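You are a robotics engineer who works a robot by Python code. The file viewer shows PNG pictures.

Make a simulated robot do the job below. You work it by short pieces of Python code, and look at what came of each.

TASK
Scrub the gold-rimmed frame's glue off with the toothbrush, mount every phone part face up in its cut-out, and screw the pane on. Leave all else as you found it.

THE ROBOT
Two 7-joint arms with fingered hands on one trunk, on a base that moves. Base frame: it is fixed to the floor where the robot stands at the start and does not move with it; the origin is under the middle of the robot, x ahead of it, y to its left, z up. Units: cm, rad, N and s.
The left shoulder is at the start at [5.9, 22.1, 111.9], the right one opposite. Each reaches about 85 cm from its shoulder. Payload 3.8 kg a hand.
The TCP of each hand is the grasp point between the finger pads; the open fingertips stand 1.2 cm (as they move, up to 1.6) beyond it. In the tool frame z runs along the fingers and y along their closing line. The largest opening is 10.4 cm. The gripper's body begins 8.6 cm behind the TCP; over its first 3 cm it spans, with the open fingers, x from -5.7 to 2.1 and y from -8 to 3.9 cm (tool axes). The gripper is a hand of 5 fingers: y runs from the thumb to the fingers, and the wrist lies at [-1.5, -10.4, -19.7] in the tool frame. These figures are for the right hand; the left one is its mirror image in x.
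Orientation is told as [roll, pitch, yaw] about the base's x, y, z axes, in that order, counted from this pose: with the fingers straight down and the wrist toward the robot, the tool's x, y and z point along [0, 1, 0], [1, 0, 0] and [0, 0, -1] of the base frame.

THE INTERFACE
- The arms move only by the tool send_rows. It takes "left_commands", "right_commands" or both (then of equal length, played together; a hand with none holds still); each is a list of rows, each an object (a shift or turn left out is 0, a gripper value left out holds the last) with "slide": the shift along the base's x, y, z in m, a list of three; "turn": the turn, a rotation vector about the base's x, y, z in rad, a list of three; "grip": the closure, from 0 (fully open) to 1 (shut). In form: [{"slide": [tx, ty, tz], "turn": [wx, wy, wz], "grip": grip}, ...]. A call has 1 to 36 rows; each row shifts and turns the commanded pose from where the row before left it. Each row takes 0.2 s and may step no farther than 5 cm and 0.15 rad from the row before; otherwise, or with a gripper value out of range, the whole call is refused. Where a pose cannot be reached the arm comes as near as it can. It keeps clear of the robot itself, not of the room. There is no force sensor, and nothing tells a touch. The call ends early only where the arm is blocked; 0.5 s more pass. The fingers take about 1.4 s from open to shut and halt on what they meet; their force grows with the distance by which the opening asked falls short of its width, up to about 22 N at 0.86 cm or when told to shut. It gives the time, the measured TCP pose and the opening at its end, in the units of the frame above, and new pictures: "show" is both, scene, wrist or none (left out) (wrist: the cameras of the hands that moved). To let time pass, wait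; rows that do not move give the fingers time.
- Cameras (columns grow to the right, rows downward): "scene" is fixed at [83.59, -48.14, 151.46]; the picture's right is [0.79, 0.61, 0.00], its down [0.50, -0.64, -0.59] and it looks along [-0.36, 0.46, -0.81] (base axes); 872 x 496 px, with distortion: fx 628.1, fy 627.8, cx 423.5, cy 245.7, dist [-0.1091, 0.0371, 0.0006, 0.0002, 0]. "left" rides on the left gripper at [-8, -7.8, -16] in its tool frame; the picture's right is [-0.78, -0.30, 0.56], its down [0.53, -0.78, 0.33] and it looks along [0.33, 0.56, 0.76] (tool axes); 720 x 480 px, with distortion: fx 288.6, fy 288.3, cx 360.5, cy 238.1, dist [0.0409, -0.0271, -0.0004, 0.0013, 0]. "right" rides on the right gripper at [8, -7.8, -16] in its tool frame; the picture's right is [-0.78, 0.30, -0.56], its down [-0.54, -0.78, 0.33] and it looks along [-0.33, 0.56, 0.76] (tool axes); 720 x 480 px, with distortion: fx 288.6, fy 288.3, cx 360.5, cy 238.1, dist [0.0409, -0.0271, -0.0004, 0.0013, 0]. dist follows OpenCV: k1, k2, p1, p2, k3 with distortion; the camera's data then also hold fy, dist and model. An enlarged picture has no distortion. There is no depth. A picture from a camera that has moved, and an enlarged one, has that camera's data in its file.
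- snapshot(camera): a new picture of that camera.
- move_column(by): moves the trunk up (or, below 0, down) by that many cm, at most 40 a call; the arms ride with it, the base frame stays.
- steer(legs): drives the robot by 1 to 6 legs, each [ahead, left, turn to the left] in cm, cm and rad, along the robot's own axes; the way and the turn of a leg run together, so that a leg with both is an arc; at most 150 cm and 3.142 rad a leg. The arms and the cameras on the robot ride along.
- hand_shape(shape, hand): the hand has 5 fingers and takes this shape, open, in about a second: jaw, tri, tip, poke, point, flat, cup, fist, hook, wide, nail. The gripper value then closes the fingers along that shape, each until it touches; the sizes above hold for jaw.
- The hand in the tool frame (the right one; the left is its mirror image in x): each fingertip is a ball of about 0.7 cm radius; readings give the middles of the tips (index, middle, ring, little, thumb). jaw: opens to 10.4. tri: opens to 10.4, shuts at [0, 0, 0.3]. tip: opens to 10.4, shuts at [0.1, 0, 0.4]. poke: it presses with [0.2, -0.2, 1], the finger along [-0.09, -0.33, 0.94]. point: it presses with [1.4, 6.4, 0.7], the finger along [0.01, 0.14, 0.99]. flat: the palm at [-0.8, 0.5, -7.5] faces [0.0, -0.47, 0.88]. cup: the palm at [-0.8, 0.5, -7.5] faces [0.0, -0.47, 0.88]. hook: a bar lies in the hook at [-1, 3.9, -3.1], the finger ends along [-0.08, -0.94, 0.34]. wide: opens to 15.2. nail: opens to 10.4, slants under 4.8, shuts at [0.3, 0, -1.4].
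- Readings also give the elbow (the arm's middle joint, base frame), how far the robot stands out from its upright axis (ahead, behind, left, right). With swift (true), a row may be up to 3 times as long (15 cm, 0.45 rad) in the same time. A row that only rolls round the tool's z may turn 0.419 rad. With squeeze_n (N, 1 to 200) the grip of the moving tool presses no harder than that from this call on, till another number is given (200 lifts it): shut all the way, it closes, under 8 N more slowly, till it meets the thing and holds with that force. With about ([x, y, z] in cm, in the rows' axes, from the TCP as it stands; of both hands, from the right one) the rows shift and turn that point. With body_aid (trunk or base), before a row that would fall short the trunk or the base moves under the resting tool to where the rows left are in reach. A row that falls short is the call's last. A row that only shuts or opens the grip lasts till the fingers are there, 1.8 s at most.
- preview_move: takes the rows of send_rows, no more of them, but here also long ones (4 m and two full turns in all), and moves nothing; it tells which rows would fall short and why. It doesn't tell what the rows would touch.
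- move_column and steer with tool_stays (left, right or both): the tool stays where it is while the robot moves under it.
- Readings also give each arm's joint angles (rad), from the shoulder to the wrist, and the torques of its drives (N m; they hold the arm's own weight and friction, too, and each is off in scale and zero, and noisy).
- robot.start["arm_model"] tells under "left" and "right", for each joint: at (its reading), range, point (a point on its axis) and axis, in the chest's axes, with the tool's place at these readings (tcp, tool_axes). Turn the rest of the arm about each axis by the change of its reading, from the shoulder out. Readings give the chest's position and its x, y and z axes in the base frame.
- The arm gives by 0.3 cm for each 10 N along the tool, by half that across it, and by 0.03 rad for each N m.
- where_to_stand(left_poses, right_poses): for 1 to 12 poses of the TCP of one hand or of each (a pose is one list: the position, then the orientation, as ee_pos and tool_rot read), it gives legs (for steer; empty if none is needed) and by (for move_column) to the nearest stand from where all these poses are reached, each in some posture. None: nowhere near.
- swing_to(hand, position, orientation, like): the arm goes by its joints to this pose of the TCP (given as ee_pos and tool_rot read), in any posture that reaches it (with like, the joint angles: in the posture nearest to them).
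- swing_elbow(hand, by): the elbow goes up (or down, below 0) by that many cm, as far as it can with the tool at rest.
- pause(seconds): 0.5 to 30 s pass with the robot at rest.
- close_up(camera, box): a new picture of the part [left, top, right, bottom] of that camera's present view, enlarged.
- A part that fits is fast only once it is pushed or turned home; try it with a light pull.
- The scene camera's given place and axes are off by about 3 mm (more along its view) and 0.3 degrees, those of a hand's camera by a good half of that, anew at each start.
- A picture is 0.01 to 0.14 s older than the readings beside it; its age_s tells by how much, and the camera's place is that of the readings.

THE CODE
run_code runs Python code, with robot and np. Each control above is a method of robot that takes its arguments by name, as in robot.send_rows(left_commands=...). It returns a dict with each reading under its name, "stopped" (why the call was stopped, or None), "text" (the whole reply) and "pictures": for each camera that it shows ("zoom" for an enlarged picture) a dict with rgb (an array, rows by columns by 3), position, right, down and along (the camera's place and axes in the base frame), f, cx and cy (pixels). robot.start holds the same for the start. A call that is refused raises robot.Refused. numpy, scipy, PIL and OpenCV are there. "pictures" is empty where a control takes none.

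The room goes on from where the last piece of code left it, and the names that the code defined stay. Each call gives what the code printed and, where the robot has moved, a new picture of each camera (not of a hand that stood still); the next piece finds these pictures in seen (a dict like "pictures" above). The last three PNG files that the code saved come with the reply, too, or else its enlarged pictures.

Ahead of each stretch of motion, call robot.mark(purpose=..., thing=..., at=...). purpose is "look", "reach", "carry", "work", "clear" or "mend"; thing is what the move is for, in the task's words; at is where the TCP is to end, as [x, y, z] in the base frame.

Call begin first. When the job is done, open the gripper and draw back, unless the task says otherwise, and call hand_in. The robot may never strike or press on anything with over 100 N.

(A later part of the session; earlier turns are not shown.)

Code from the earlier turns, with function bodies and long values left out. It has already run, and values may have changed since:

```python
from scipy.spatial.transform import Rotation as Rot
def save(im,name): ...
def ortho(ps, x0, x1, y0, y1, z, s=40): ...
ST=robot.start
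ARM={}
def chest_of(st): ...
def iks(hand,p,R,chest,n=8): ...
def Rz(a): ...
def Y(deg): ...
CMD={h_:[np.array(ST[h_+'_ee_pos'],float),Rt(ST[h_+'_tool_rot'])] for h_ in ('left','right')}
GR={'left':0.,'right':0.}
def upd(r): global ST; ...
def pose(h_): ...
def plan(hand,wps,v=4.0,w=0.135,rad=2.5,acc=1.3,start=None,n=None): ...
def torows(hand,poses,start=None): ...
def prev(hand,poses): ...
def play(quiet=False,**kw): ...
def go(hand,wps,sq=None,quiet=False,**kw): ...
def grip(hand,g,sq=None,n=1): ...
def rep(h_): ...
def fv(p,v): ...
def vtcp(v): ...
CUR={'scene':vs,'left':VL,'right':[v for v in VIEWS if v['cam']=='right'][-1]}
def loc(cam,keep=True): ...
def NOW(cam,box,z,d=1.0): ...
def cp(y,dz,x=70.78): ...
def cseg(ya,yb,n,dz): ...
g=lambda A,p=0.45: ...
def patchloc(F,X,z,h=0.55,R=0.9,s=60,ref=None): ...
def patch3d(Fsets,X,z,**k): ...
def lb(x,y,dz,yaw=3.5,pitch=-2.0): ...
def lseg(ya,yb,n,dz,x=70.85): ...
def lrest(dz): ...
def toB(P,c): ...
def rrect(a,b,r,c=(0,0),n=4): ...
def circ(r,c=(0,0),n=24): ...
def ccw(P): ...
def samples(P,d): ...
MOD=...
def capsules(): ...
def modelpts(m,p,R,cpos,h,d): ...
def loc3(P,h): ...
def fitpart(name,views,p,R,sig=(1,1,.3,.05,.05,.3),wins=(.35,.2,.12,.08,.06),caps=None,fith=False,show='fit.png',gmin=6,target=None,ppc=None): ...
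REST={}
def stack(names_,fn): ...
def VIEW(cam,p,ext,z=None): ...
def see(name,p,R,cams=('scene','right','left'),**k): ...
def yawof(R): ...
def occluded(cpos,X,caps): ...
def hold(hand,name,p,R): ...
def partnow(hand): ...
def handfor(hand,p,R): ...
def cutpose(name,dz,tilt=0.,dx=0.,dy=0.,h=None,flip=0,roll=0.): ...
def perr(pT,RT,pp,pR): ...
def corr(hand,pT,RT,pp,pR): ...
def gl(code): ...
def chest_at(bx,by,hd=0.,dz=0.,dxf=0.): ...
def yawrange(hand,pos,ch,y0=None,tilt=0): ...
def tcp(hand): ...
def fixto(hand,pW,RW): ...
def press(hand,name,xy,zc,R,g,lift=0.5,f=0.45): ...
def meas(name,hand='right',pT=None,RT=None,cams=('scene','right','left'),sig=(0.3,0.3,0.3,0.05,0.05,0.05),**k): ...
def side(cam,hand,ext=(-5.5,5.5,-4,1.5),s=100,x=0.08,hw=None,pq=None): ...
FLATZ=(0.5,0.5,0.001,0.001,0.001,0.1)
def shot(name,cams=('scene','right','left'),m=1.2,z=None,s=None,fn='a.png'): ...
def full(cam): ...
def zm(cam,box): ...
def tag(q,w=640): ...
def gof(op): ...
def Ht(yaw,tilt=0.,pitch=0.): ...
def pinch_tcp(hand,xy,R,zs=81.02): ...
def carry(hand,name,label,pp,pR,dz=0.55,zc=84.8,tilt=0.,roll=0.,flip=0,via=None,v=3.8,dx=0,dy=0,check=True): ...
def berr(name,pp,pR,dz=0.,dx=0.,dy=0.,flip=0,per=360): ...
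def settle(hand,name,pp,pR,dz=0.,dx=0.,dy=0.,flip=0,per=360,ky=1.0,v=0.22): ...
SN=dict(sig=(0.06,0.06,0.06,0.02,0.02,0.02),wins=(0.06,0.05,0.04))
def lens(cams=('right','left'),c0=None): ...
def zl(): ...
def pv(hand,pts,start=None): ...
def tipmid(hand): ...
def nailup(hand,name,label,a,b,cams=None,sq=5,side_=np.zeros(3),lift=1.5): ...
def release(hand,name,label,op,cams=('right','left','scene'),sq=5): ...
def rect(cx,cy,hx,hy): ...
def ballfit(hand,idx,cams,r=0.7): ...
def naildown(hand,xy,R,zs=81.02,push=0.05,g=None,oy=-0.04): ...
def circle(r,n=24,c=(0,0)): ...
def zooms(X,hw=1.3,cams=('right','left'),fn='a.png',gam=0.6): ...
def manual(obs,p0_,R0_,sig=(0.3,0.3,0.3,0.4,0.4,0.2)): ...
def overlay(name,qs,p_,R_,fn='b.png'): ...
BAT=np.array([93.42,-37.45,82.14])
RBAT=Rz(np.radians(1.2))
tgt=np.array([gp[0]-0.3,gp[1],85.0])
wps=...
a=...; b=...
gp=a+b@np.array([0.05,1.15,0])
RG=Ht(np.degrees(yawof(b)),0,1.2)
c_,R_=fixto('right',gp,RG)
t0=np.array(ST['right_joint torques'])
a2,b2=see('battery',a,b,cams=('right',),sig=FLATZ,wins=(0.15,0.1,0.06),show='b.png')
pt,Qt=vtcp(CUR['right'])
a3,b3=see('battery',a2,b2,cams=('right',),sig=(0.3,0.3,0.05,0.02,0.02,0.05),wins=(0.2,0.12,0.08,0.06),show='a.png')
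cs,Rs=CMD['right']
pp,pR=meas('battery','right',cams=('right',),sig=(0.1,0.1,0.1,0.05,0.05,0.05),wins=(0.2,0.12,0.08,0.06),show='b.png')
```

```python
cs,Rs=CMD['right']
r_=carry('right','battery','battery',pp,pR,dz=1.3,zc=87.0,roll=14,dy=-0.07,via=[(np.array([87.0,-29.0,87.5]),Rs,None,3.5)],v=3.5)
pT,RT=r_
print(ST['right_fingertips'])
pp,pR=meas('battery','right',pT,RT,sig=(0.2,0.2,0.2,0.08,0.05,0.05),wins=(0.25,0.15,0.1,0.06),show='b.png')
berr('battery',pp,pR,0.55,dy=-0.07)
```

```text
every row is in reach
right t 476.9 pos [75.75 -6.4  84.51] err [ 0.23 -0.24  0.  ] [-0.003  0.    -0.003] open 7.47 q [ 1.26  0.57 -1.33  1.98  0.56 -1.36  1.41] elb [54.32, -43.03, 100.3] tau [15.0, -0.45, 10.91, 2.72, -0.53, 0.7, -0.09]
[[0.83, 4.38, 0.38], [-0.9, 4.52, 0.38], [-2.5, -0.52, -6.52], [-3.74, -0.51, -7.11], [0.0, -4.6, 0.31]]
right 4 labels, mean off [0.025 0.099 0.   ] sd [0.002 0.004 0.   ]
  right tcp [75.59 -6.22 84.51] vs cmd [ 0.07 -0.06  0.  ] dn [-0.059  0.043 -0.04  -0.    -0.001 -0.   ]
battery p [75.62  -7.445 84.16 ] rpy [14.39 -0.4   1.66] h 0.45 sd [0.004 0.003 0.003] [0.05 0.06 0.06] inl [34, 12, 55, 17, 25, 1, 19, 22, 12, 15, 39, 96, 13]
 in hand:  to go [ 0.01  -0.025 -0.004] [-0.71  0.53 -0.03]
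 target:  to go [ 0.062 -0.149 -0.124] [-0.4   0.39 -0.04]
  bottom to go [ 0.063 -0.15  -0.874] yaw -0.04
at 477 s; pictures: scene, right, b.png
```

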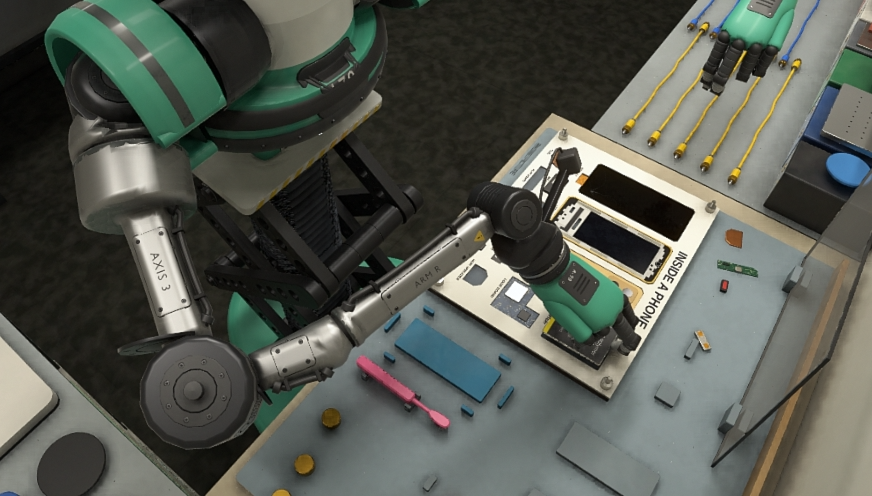

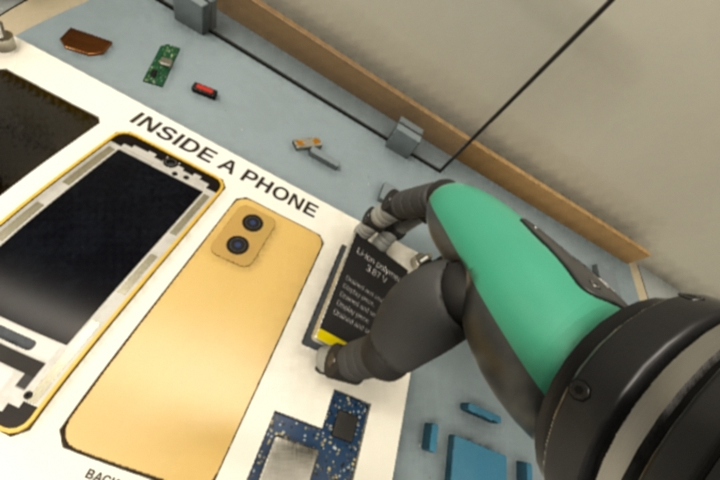

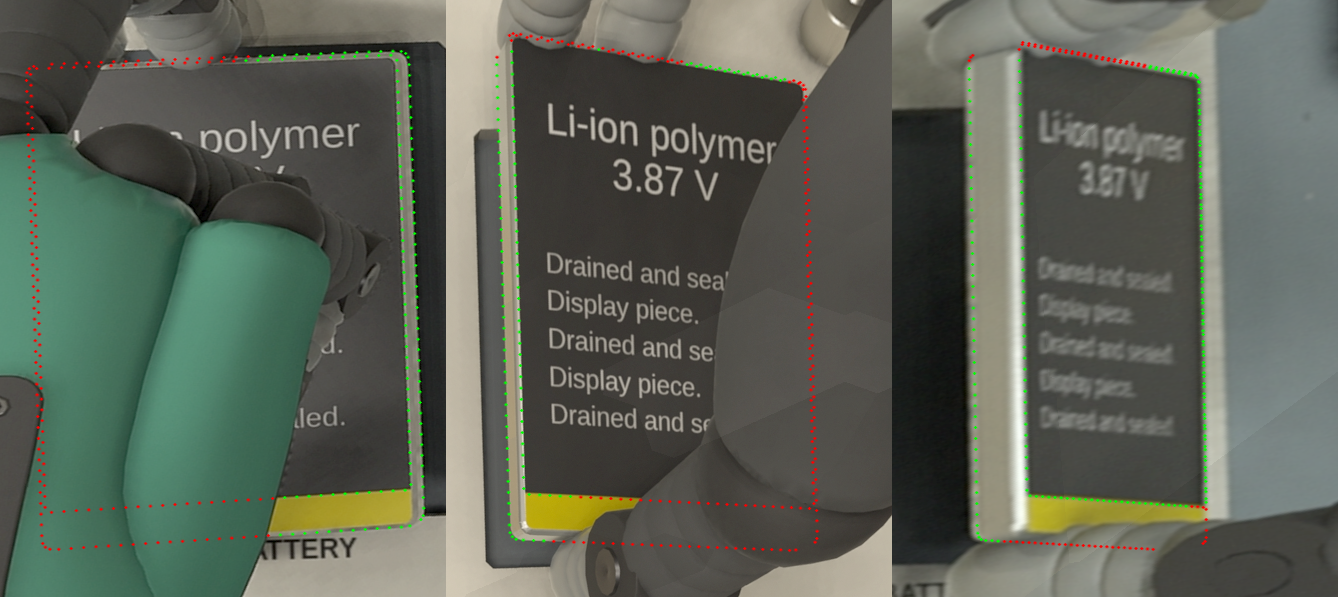

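```python
hold('right','battery',pp,pR)
settle('right','battery',pp,pR,dz=0.8,dy=-0.04,v=0.3)
pp,pR=meas('battery','right',show='b.png',**SN)
berr('battery',pp,pR,0.55,dy=-0.07)
shot('battery',cams=('scene',),m=0.7,z=82.3,s=100)
```

```text
bottom to go [ 0.062 -0.12  -0.624] yaw -0.04
right t 477.8 pos [75.64 -6.4  83.99] err [ 0.06 -0.12  0.11] [-0.003  0.    -0.002] open 7.47 q [ 1.25  0.58 -1.33  1.98  0.56 -1.34  1.41] elb [54.51, -43.7, 99.93] tau [15.05, -1.0, 10.43, 2.74, -0.59, 0.46, 0.05]
right 4 labels, mean off [-0.117 -0.039  0.   ] sd [0.003 0.008 0.   ]
  right tcp [75.65 -6.35 83.99] vs cmd [ 0.07 -0.07  0.11] dn [-0.009 -0.053  0.005  0.    -0.    -0.   ]
battery p [75.708 -7.577 83.611] rpy [14.42 -0.38  1.66] h 0.45 sd [0.004 0.003 0.003] [0.05 0.06 0.07] inl [30, 10, 45, 1, 23, 24, 1, 18, 24, 9, 9, 39, 82, 14]
 in hand:  to go [-0.022  0.003  0.026] [-0.02 -0.03  0.01]
  bottom to go [-0.025 -0.018 -0.325] yaw -0.04
at 478 s; pictures: scene, right, b.png, a.png
```

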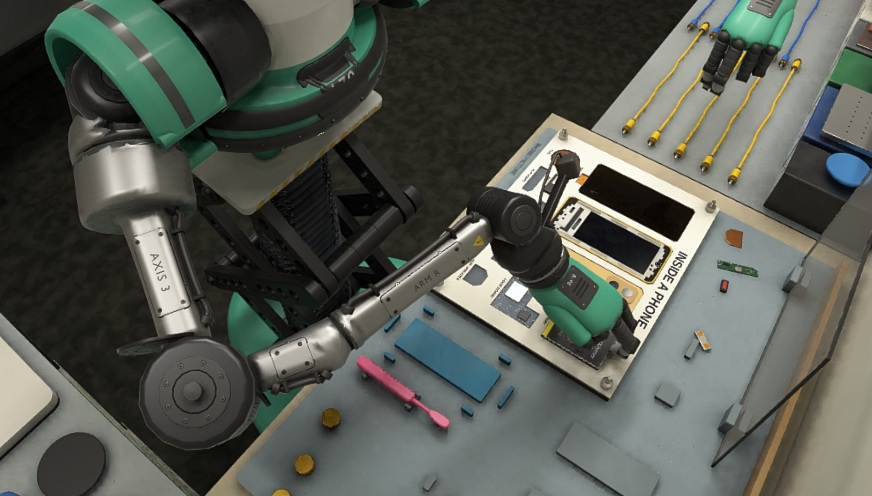

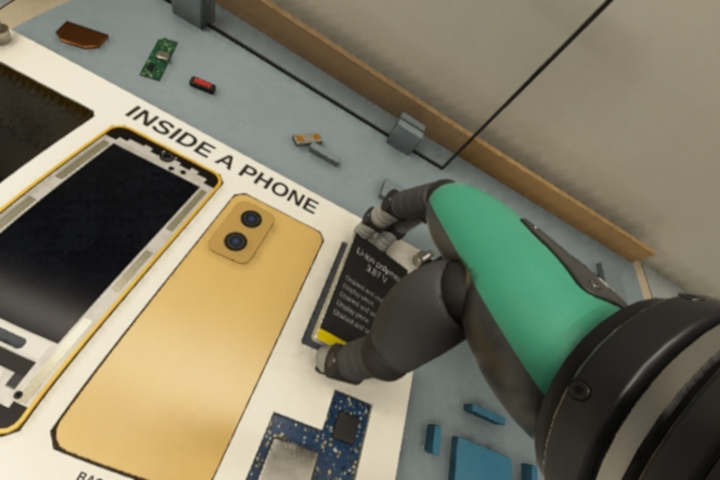

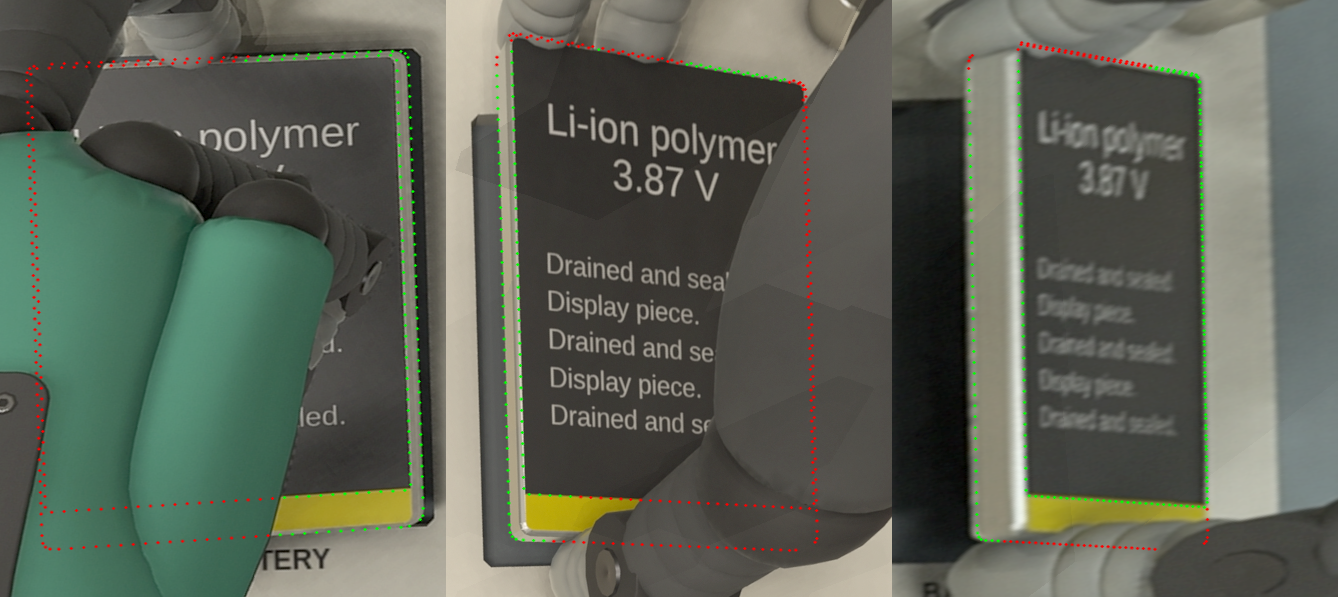

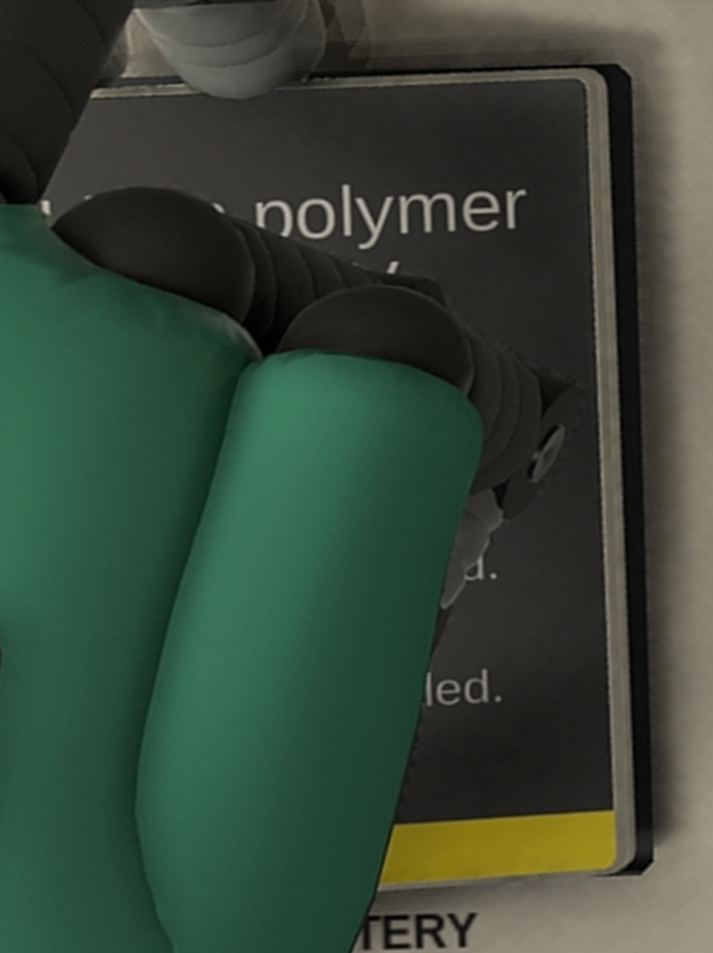

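```python
hold('right','battery',pp,pR)
t0=np.array(ST['right_joint torques'])
settle('right','battery',pp,pR,dz=0.5,dy=-0.06,v=0.2)
print(np.round(np.array(ST['right_joint torques'])-t0,1))
pp,pR=meas('battery','right',show='b.png',**SN)
berr('battery',pp,pR,0.55,dy=-0.07)
shot('battery',cams=('scene',),m=0.7,z=82.3,s=100)
```

```text
bottom to go [-0.026 -0.008 -0.375] yaw -0.04
right t 478.6 pos [75.53 -6.51 83.7 ] err [-0.03 -0.22  0.19] [-0.003 -0.002 -0.002] open 7.49 q [ 1.24  0.58 -1.34  1.98  0.55 -1.34  1.41] elb [54.31, -43.11, 99.99] tau [14.41, -1.07, 10.05, 2.39, -0.37, 0.45, -0.06]
[-0.6 -0.1 -0.4 -0.4  0.2 -0.  -0.1]
right 4 labels, mean off [ 0.011 -0.043  0.   ] sd [0.011 0.015 0.   ]
  right tcp [75.58 -6.37 83.61] vs cmd [ 0.03 -0.09  0.11] dn [-0.058 -0.027 -0.015  0.    -0.    -0.   ]
battery p [75.631 -7.609 83.238] rpy [14.43 -0.46  1.64] h 0.45 sd [0.004 0.003 0.003] [0.05 0.07 0.06] inl [8, 14, 28, 24, 24, 2, 17, 25, 12, 10, 39, 79, 11]
 in hand:  to go [0.01  0.011 0.001] [ 0.03 -0.06  0.01]
  bottom to go [0.051 0.014 0.048] yaw -0.02
at 479 s; pictures: scene, right, b.png, a.png
```

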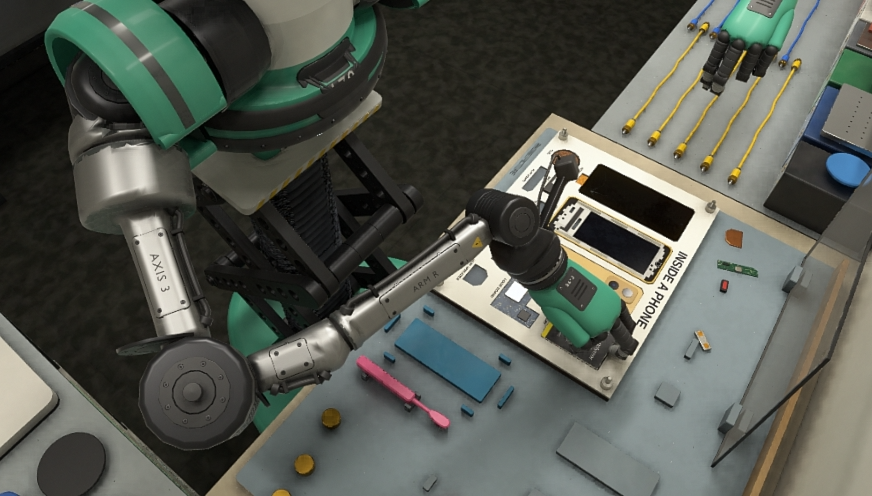

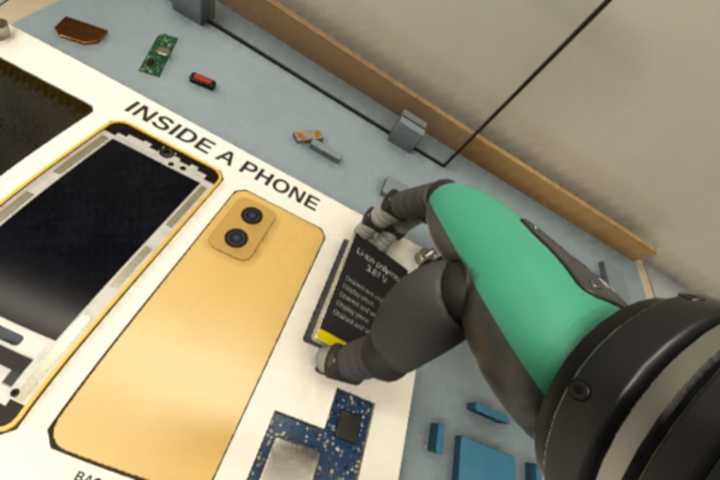

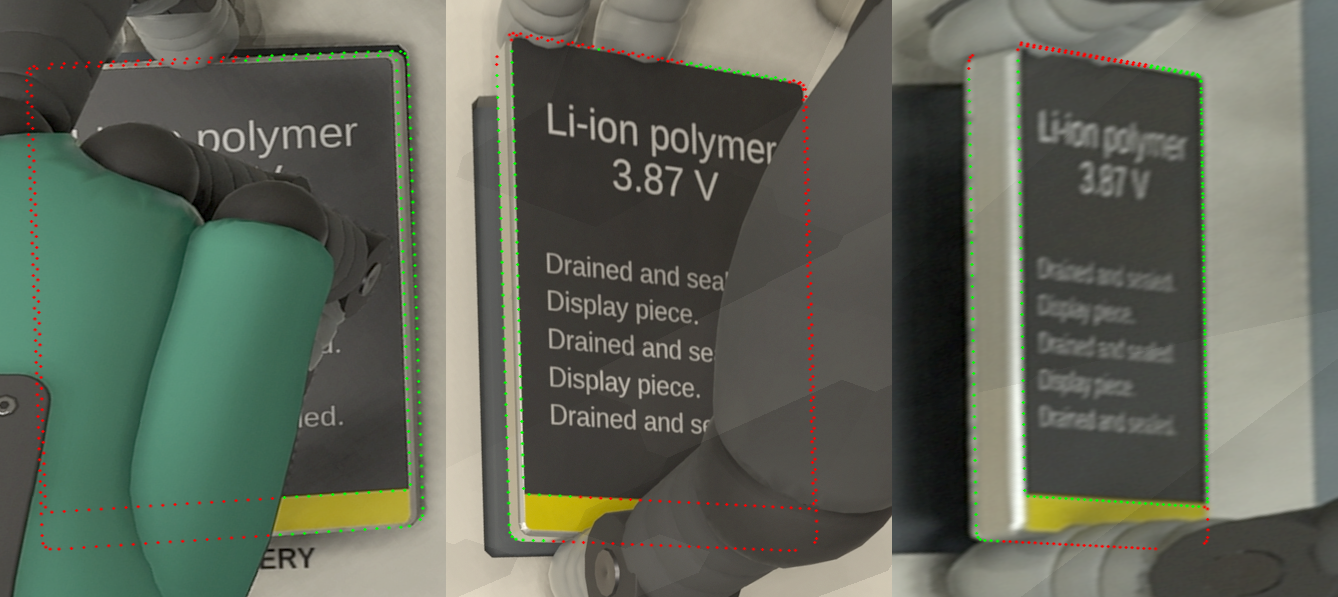

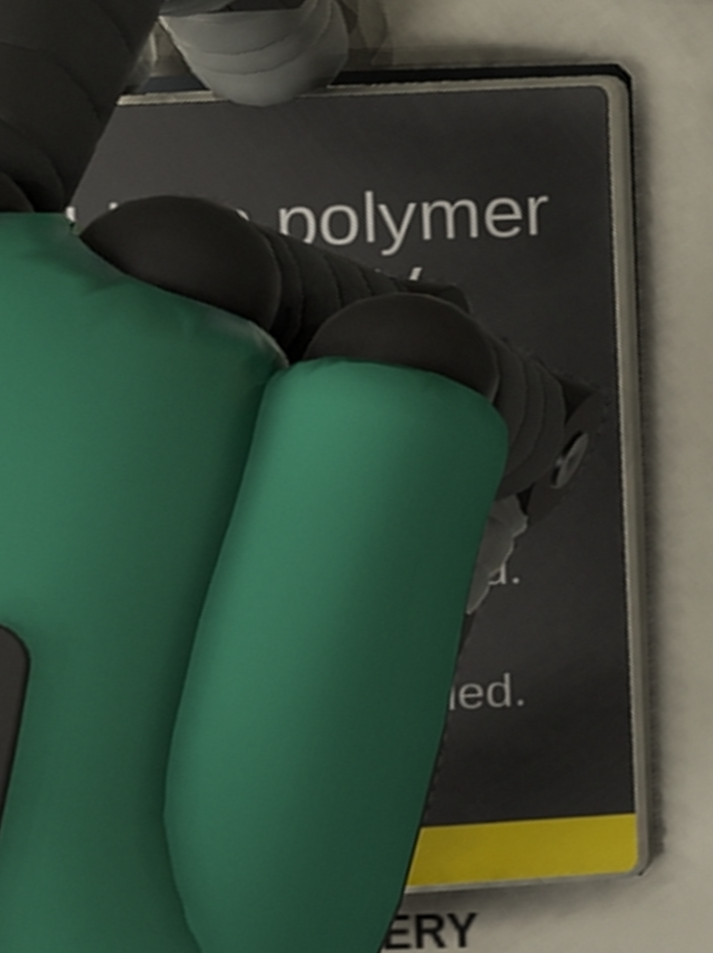

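```python
release('right','battery','battery',8.6,cams=('right','scene','left'),sq=10)
pT,RT=cutpose('battery',-0.3)
a,b=see('battery',pT+[0,0,0.05],RT,sig=(0.1,0.1,0.2,0.05,0.05,0.02),wins=(0.15,0.12,0.08,0.05),show='b.png')
```

```text
right t 479.7 pos [75.52 -6.49 83.65] err [-0.04 -0.2   0.14] [-0.003 -0.002 -0.002] open 8.63 q [ 1.24  0.58 -1.34  1.98  0.55 -1.34  1.41] elb [54.31, -43.11, 99.99] tau [14.87, -0.48, 10.25, 2.74, -0.42, 0.52, 0.0]
tips [[0.91, 4.98, 0.42], [-0.96, 5.14, 0.47], [-2.5, -0.52, -6.52], [-3.74, -0.51, -7.11], [-0.01, -5.18, 0.31]]
right 4 labels, mean off [-0.016 -0.052  0.   ] sd [0.001 0.007 0.   ]
  right tcp [75.57 -6.37 83.58] vs cmd [ 0.01 -0.08  0.07] dn [-0.066 -0.038  0.011  0.    -0.    -0.   ]
battery p [75.65  -7.42  82.496] rpy [0.64 0.28 1.36] h 0.45 sd [0.003 0.004 0.003] [0.06 0.07 0.07] inl [0, 15, 54, 5, 23, 13, 10, 31, 8, 17, 39, 82, 34]
at 480 s; pictures: scene, right, a.png, b.png
```

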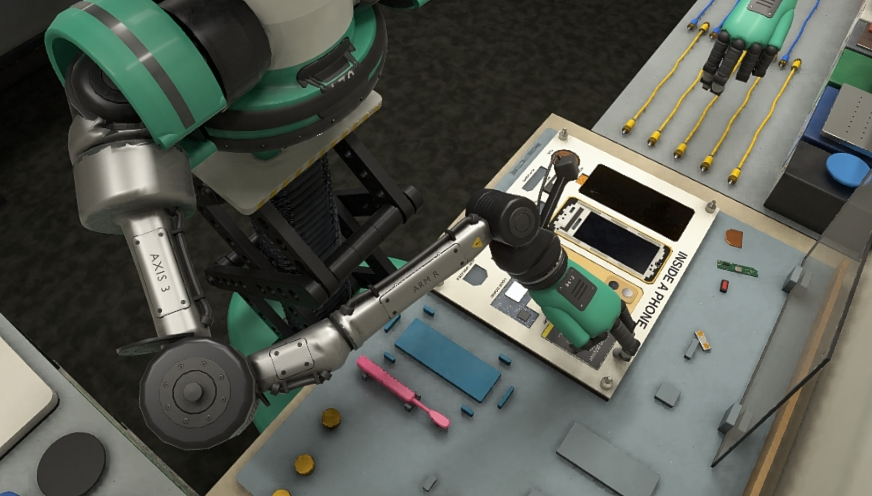

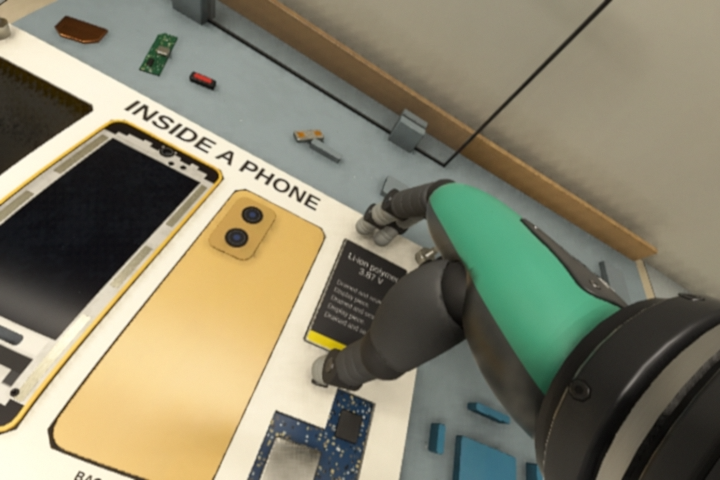

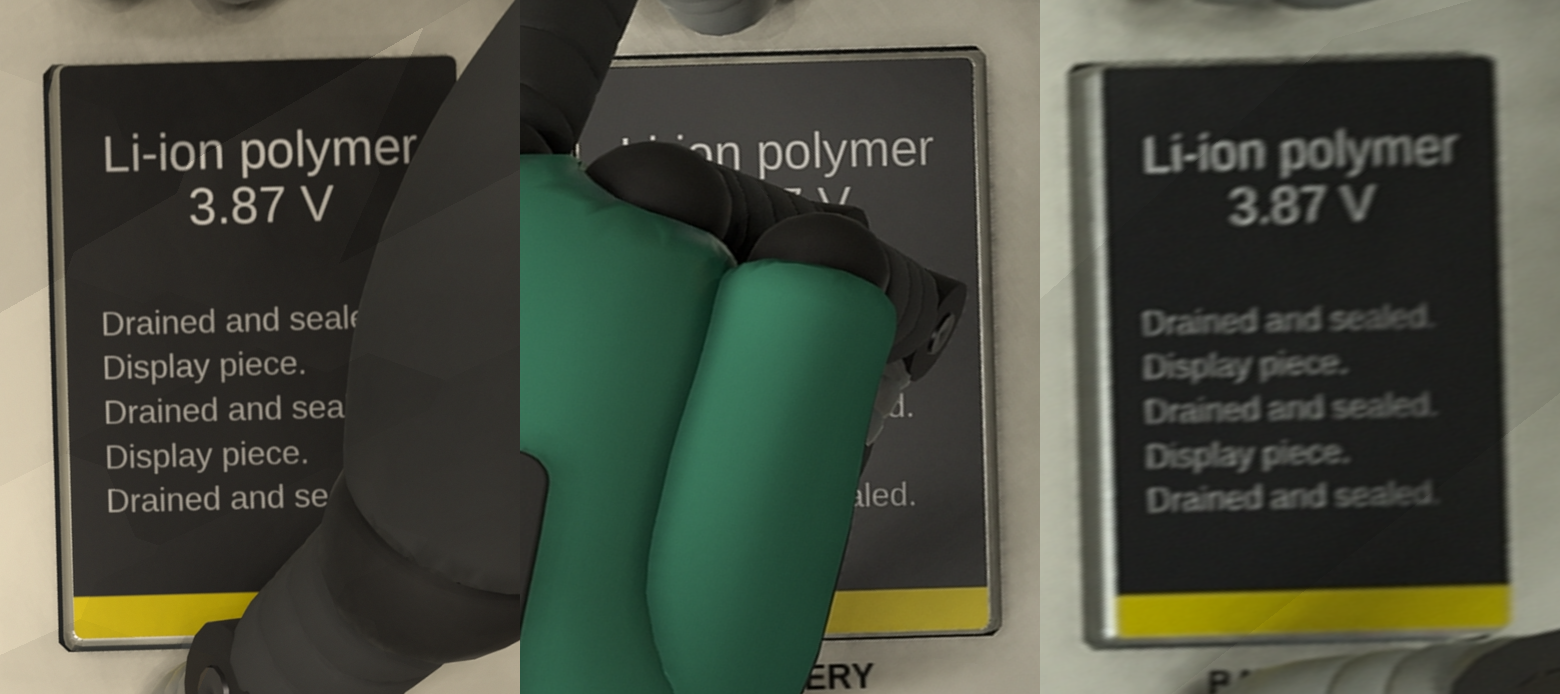

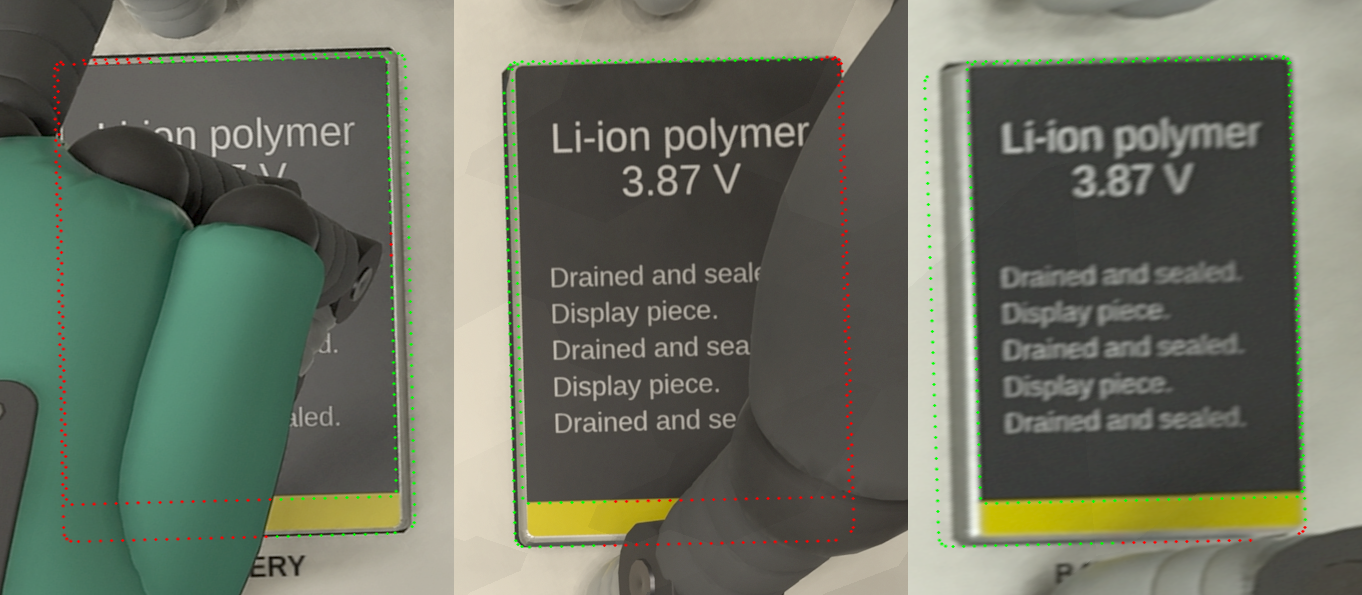

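```python
print([ (j['range'],round(j['at'],2)) for j in robot.start['arm_model']['left']['joints']] if 'joints' in robot.start['arm_model']['left'] else robot.start['arm_model']['left'].keys())
rep('left')
```

```text
dict_keys(['at', 'range', 'point', 'axis', 'slides', 'tcp', 'tool_axes'])
left t 479.7 pos [72.8  32.26 96.3 ] err [0.04 0.05 0.  ] [0. 0. 0.] open 2.61 q [ 1.48  1.28 -1.12  1.38  2.1  -1.68 -1.41] elb [41.7, 41.87, 110.42] tau [10.98, 4.18, 8.15, 0.16, 0.83, 0.14, -0.16]
at 480 s; pictures: none, as the robot has not moved
```

```python
ch=chest_of(ST)
print(np.round(ARM['left']['rng'],2))
for nm,pos in [('buzz',(88.56,2.41,80.4)),('ear',(87.5,12,80.4)),('port',(88,16.2,80.4)),('heat',(85.5,21,80.4)),('cbuzz',(60.66,7.1,81.7)),('cear',(57.5,5.8,81.7)),('cport',(57.2,11.6,81.7)),('cheat',(60.3,-8,81.7))]:
    print(nm,'left',yawrange('left',pos,ch,y0=-60),'right',yawrange('right',pos,ch,y0=45))
for yaw in (91.6,1.6,-88.4,181.6):
    for h_ in ('left','right'):
        sol=iks(h_,np.array([60.3,-8,81.7]),Y(yaw),ch,n=12)
        print(h_,yaw,len(sol),np.round(sol[0],2) if sol else '')
```

```text
[[-1.15  2.97]
 [-0.4   2.57]
 [-2.57  2.57]
 [ 0.03  2.51]
 [-2.86  2.86]
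 [-2.01  2.01]
 [-3.    3.  ]]
buzz left [-100, 95] right [-35, 80]
ear left [-105, 115] right [10, 55]
port left [-100, 120] right None
heat left [-105, 135] right None
cbuzz left [-255, -45] right [-65, 215]
cear left None right [-65, 250]
cport left [-260, -60] right [-30, 190]
cheat left [-265, 65] right [-65, 265]
left 91.6 3 [ 1.72  0.05 -1.85  1.74 -1.54  1.94  0.16]
right 91.6 7 [ 0.46  0.37 -0.58  2.16  0.99 -1.63 -0.62]
left 1.6 6 [ 0.38  0.23 -0.97  2.32 -0.26 -1.89  0.91]
right 1.6 8 [ 0.36  0.26 -0.94  2.36 -0.22 -1.86  0.86]
left -88.4 7 [ 0.46  0.36 -0.6   2.17  0.94 -1.62 -0.57]
right -88.4 2 [ 1.69  0.09 -1.82  1.79 -1.6   1.97  0.13]
left 181.6 5 [ 1.13  0.26 -1.16  1.6   1.62 -1.98 -1.76]
right 181.6 4 [ 1.2   0.3  -1.24  1.61 -1.45  1.94  1.33]
at 480 s; pictures: none, as the robot has not moved
```

```python
print(ST['chest position'],ST['chest axes']); print({k:v for k,v in ST.items() if 'base' in k})
c0,A0=chest_of(ST)
for dx,dy in [(-3,11),(-1.5,11),(-2,14)]:
    ch=(c0+np.array([dx,dy,0]),A0)
    print('stand',dx,dy)
    for nm,pos in [('buzz',(88.56,2.41,80.4)),('ear',(87.5,12,80.4)),('port',(88,16.2,80.4)),('heat',(85.5,21,80.4)),('cbuzz',(60.66,7.1,81.7)),('cear',(57.5,5.8,81.7)),('cport',(57.2,11.6,81.7)),('cheat',(60.3,-8,81.7))]:
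        print('  ',nm,'left',yawrange('left',pos,ch,y0=-70),'right',yawrange('right',pos,ch,y0=35))
```

```text
[27.1, -7.69, 112.52] [[0.9849, 0.0028, -0.1729], [-0.0029, 1.0, -0.0001], [0.1729, 0.0006, 0.9849]]
{}
stand -3 11
   buzz left [-80, 50] right [-60, 80]
   ear left [-90, 80] right [-30, 70]
   port left [-85, 85] right [-10, 60]
   heat left [-100, 110] right [5, 60]
   cbuzz left [-255, 75] right [-75, 255]
   cear left [-265, 65] right [-65, 265]
   cport left [-265, -45] right [-65, 265]
   cheat left [-250, 80] right [-75, 255]
stand -1.5 11
   buzz left [-85, 60] right [-65, 90]
   ear left [-100, 90] right [-35, 80]
   port left [-95, 95] right [-15, 70]
   heat left [-110, 115] right [-5, 70]
   cbuzz left [-260, 70] right [-70, 260]
   cear left [-270, 60] right [-60, 270]
   cport left [-270, -55] right [-65, 270]
   cheat left [-255, 75] right [35, 260]
stand -2 14
   buzz left [-80, 45] right [-70, 90]
   ear left [-95, 80] right [-45, 85]
   port left [-95, 85] right [-30, 75]
   heat left [-105, 110] right [-15, 75]
   cbuzz left [-260, 70] right [-70, 260]
   cear left [-270, 60] right [-60, 270]
   cport left [-270, -45] right [-60, 270]
   cheat left [-210, 70] right [35, 255]
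at 480 s; pictures: none, as the robot has not moved
```

```python
def longrows(hand,pts):
    rows=[];p0_,R0__=CMD[hand]
    for p_,R_ in pts:
        p_=np.array(p_,float)
        rows.append({'slide':[float(x) for x in (p_-p0_)/100],'turn':[float(x) for x in Rot.from_matrix(R_@R0__.T).as_rotvec()]});p0_,R0__=p_,R_
    return rows
def pvl(hand,pts):
    return robot.preview_move(**{hand+'_commands':longrows(hand,pts)})['text'].split('\n')[0]
hp=(85.5,21,80.4);hu=(85.5,21,86);cu=(60.3,-8,85);cd=(60.3,-8,81.7)
print('neg',pvl('left',[(hu,Y(-71.5)),(hp,Y(-71.5)),(hu,Y(-71.5)),((70,5,88),Y(-170)),(cu,Y(-268.4)),(cd,Y(-268.4))]))
print('neg260',pvl('left',[(hu,Y(-63.5)),(hp,Y(-63.5)),(hu,Y(-63.5)),((70,5,88),Y(-170)),(cu,Y(-260.4)),(cd,Y(-260.4))]))
print('pos',pvl('left',[(hu,Y(-71.5)),(hp,Y(-71.5)),(hu,Y(-71.5)),((78,10,88),Y(20)),((70,-2,88),Y(91.6)),(cu,Y(91.6)),(cd,Y(91.6))]))
print('a',pvl('left',[((80,23,90),Y(0)),(hu,Y(108.5)),(hp,Y(108.5)),(hu,Y(108.5)),((78,10,88),Y(0)),(cu,Y(-88.4)),(cd,Y(-88.4))]))
for t in (-15,15):
    print('neg tilt',t,pvl('left',[(hu,Ht(-71.5,t)),(hp,Ht(-71.5,t)),(hu,Ht(-71.5,t)),((70,5,88),Ht(-170,t)),(cu,Ht(-268.4,t)),(cd,Ht(-268.4,t))]))
    print('pos tilt',t,pvl('left',[(hu,Ht(-71.5,t)),(hp,Ht(-71.5,t)),(hu,Ht(-71.5,t)),((78,10,88),Ht(20,t)),((70,-2,88),Ht(91.6,t)),(cu,Ht(91.6,t)),(cd,Ht(91.6,t))]))
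```

```text
neg left hand would fall short: row 5, 6 (row 5: the arm would meet the other arm; short by 9.2 cm and 0.942 rad; the last pose is in reach with the trunk moved by -5.0 cm; with body_aid the robot looks for a place from which the rows are in reach)
neg260 left hand would fall short: row 5, 6 (row 5: the arm would meet the other arm; short by 9.1 cm and 0.855 rad; the last pose is in reach with the trunk moved by 5.0 cm; with body_aid the robot looks for a place from which the rows are in reach)
pos left hand would fall short: row 5, 6, 7 (row 5: the arm would meet the other arm; short by 4.7 cm and 0.401 rad; the last pose is in reach with the trunk moved by -5.0 cm; with body_aid the robot looks for a place from which the rows are in reach)
a every row is in reach
neg tilt -15 left hand would fall short: row 5, 6 (row 5: the arm would meet the other arm; short by 7.1 cm and 0.733 rad; the last pose is in reach with the trunk moved by 10.0 cm; with body_aid the robot looks for a place from which the rows are in reach)
pos tilt -15 left hand would fall short: row 6, 7 (row 6: the arm would meet the other arm; short by 12.2 cm and 0.017 rad; the last pose is in reach with the trunk moved by 10.0 cm; with body_aid the robot looks for a place from which the rows are in reach)
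neg tilt 15 left hand would fall short: row 5, 6 (row 5: the arm would meet the other arm; short by 11.4 cm and 1.187 rad; another posture of the arm reaches the last pose; with body_aid the robot looks for a place from which the rows are in reach)
pos tilt 15 left hand would fall short: row 5, 6, 7 (row 5: the arm would meet the other arm; short by 4.3 cm and 0.367 rad; another posture of the arm reaches the last pose; with body_aid the robot looks for a place from which the rows are in reach)
at 480 s; pictures: scene
```

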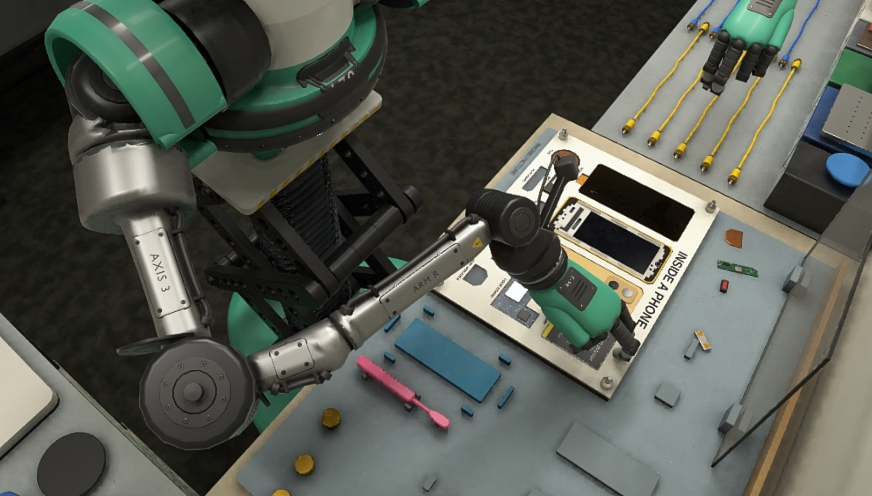

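```python
bx=(81,93,-2,25)
save(np.vstack([ortho(NOW(c_,bx,81.2),*bx,81.2,s=50) for c_ in ('scene','right')]),'a.png')
qs=zooms((87.97,16.16,81.2),3.2,cams=('scene','right'),fn='b.png')
bx=(54.5,64,-10.5,16)
save(ortho(NOW('left',bx,82.3),*bx,82.3,s=55),'c.png')
```

```text
at 480 s; pictures: a.png, b.png, c.png
```

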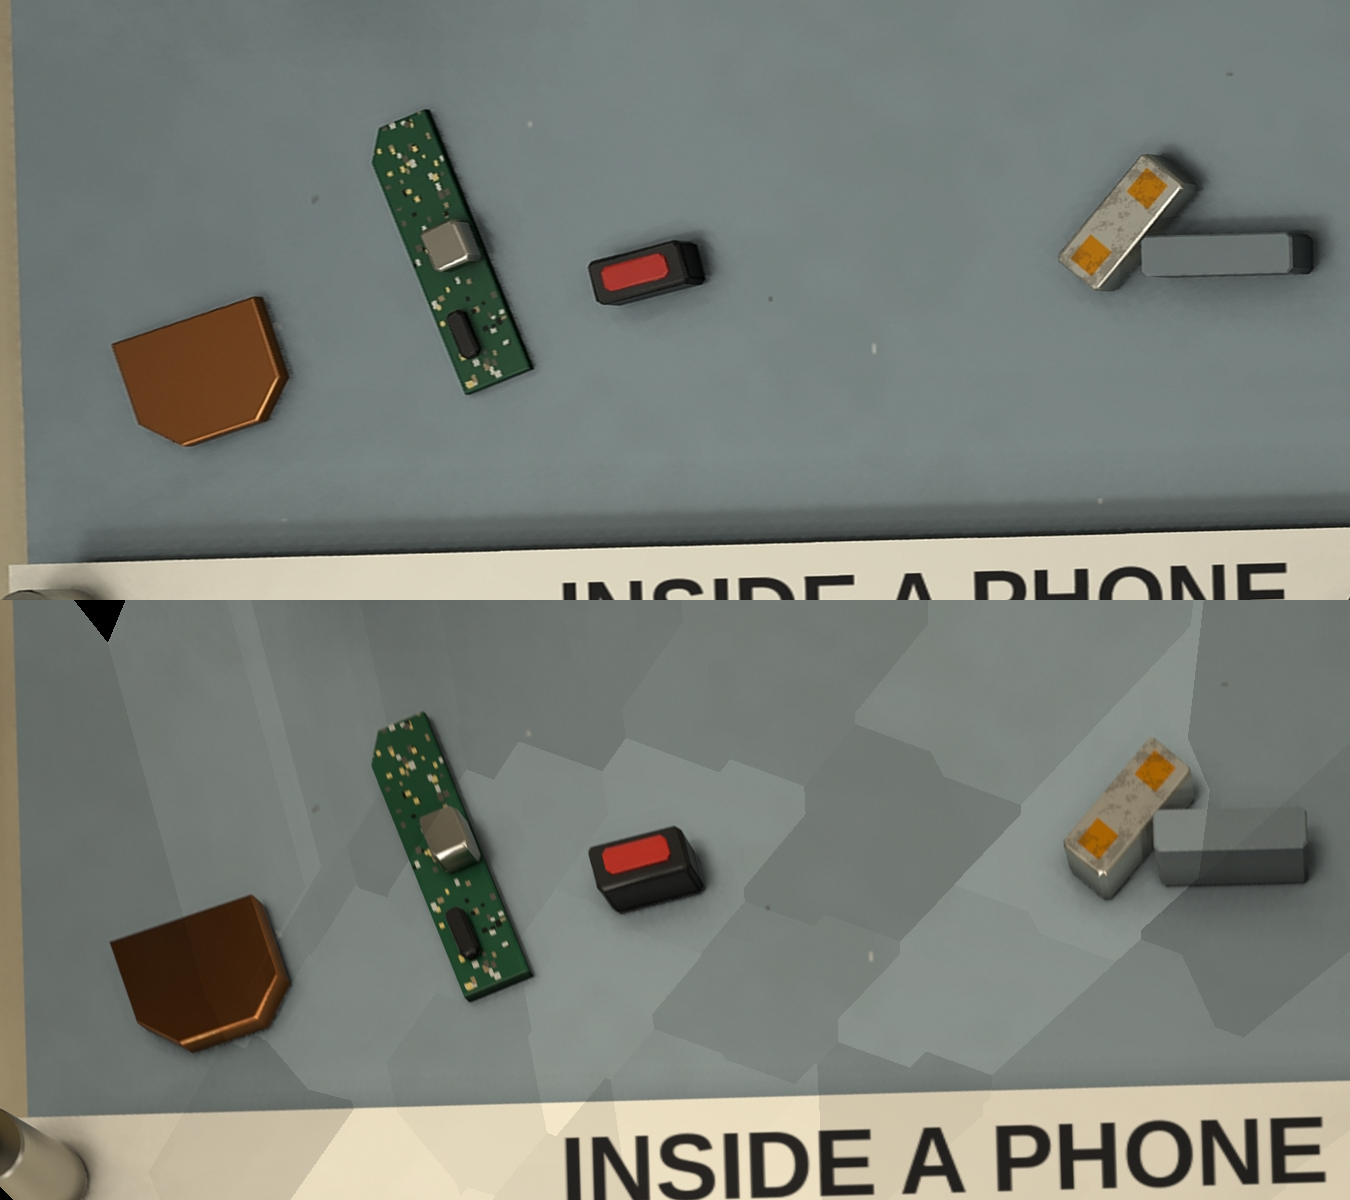

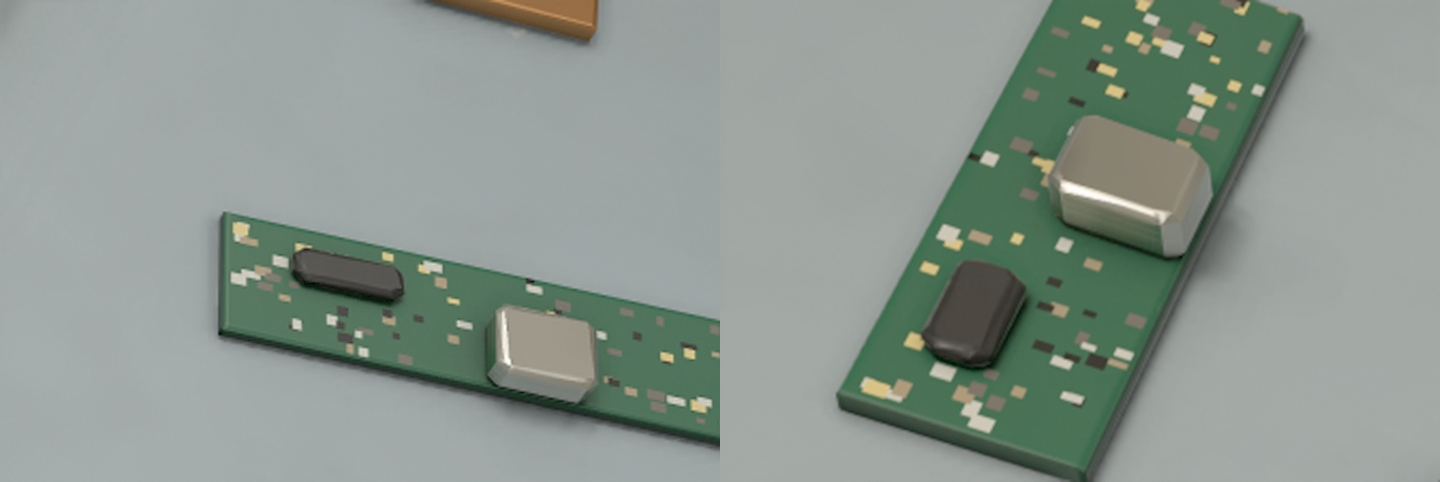

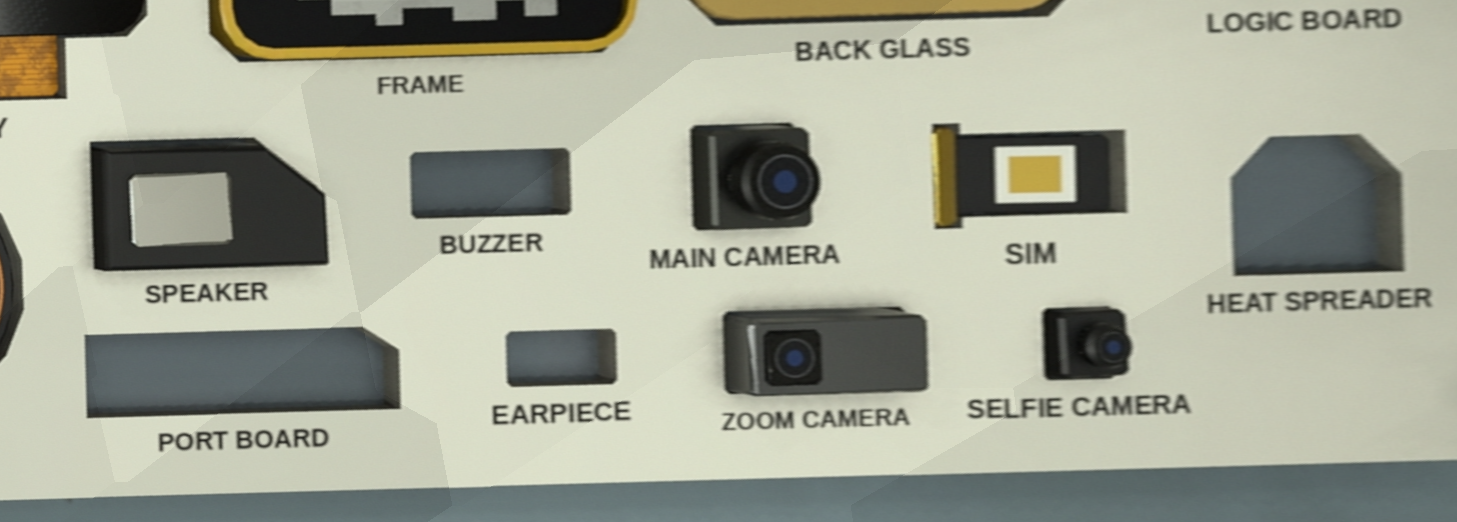

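```python
for n,H_ in (('buzzer',0.38),('earpiece',0.45),('port',0.12),('heat',0.2)): MOD[n]['H']=H_; MOD[n]['h']=H_
bp,bR=REST['buzzer']; YB=np.degrees(yawof(bR))-90
RB=Y(YB)
tl=pinch_tcp('left',bp[:2],RB)+np.array([-1.2,0,3.2])
robot.mark(purpose='reach',thing='buzzer',at=[float(bp[0]),float(bp[1]),80.4])
upd(robot.hand_shape(shape='nail',hand='left')); GR['left']=0.0
cs,Rs=CMD['right']
wr=[(cs+[0,-0.3,3.0],Rs,None,2.0),(np.array([74,-13,90.]),Y(25),0.5,4),(np.array([72,-25,91.]),Y(70),0.6,4)]
wl=[(np.array([79,18,92.]),Y(-65),0.6,3.5),(tl+[-1.5,1,2.5],RB,gof(3.3),3.5),(tl,RB,gof(3.3),1.5)]
pl_=plan('left',wl,rad=4); pr_=plan('right',wr,rad=3)
print(len(pl_),len(pr_))
n_=max(len(pl_),len(pr_))
pl2=pl_+[pl_[-1]]*(n_-len(pl_)); pr2=pr_+[pr_[-1]]*(n_-len(pr_))
t=robot.preview_move(left_commands=torows('left',pl2),right_commands=torows('right',pr2))['text'].split('\n')[0]; print(t)
if 'fall short' not in t:
    play(left=pl_,right=pr_)
    print(ST['left_fingertips'])
    loc('left'); loc('right')
    qs=zooms(pose('left')[0]+[0,0,3],7,cams=('right','scene'))
```

```text
14 14
every row is in reach
left t 484.4 pos [87.34  2.3  83.56] err [-0.17 -0.21 -0.06] [-0.001 -0.003 -0.005] open 3.26 q [ 1.44  0.68 -1.38  1.46  1.28 -0.89  0.09] elb [54.39, 30.49, 105.12] tau [15.77, 1.98, 8.74, 1.35, 0.01, 0.87, -0.13]
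right t 484.4 pos [ 71.97 -25.17  90.97] err [-0.03 -0.17 -0.03] [ 0.002 -0.002 -0.003] open 4.29 q [ 1.34  1.19 -1.14  1.98  1.76 -1.1  -0.52] elb [44.27, -55.66, 107.77] tau [13.49, 1.2, 11.55, 1.76, 0.4, 0.82, 0.07]
[[-0.21, 2.47, -1.39], [0.91, -0.41, -4.75], [2.51, -0.76, -5.58], [3.64, -0.79, -6.17], [-0.15, -2.41, -1.5]]
left 3 labels, mean off [0.08  0.027 0.   ] sd [0.002 0.011 0.   ]
  left tcp [87.49  2.45 83.62] vs cmd [-0.02 -0.07 -0.  ] dn [-0.052  0.042  0.018 -0.    -0.     0.   ]
right 13 labels, mean off [0.003 0.098 0.   ] sd [0.032 0.023 0.   ]
  right tcp [ 72.04 -25.12  91.01] vs cmd [ 0.04 -0.12  0.01] dn [-0.001  0.004  0.04   0.001  0.001 -0.   ]
at 484 s; pictures: scene, right, left, a.png
```

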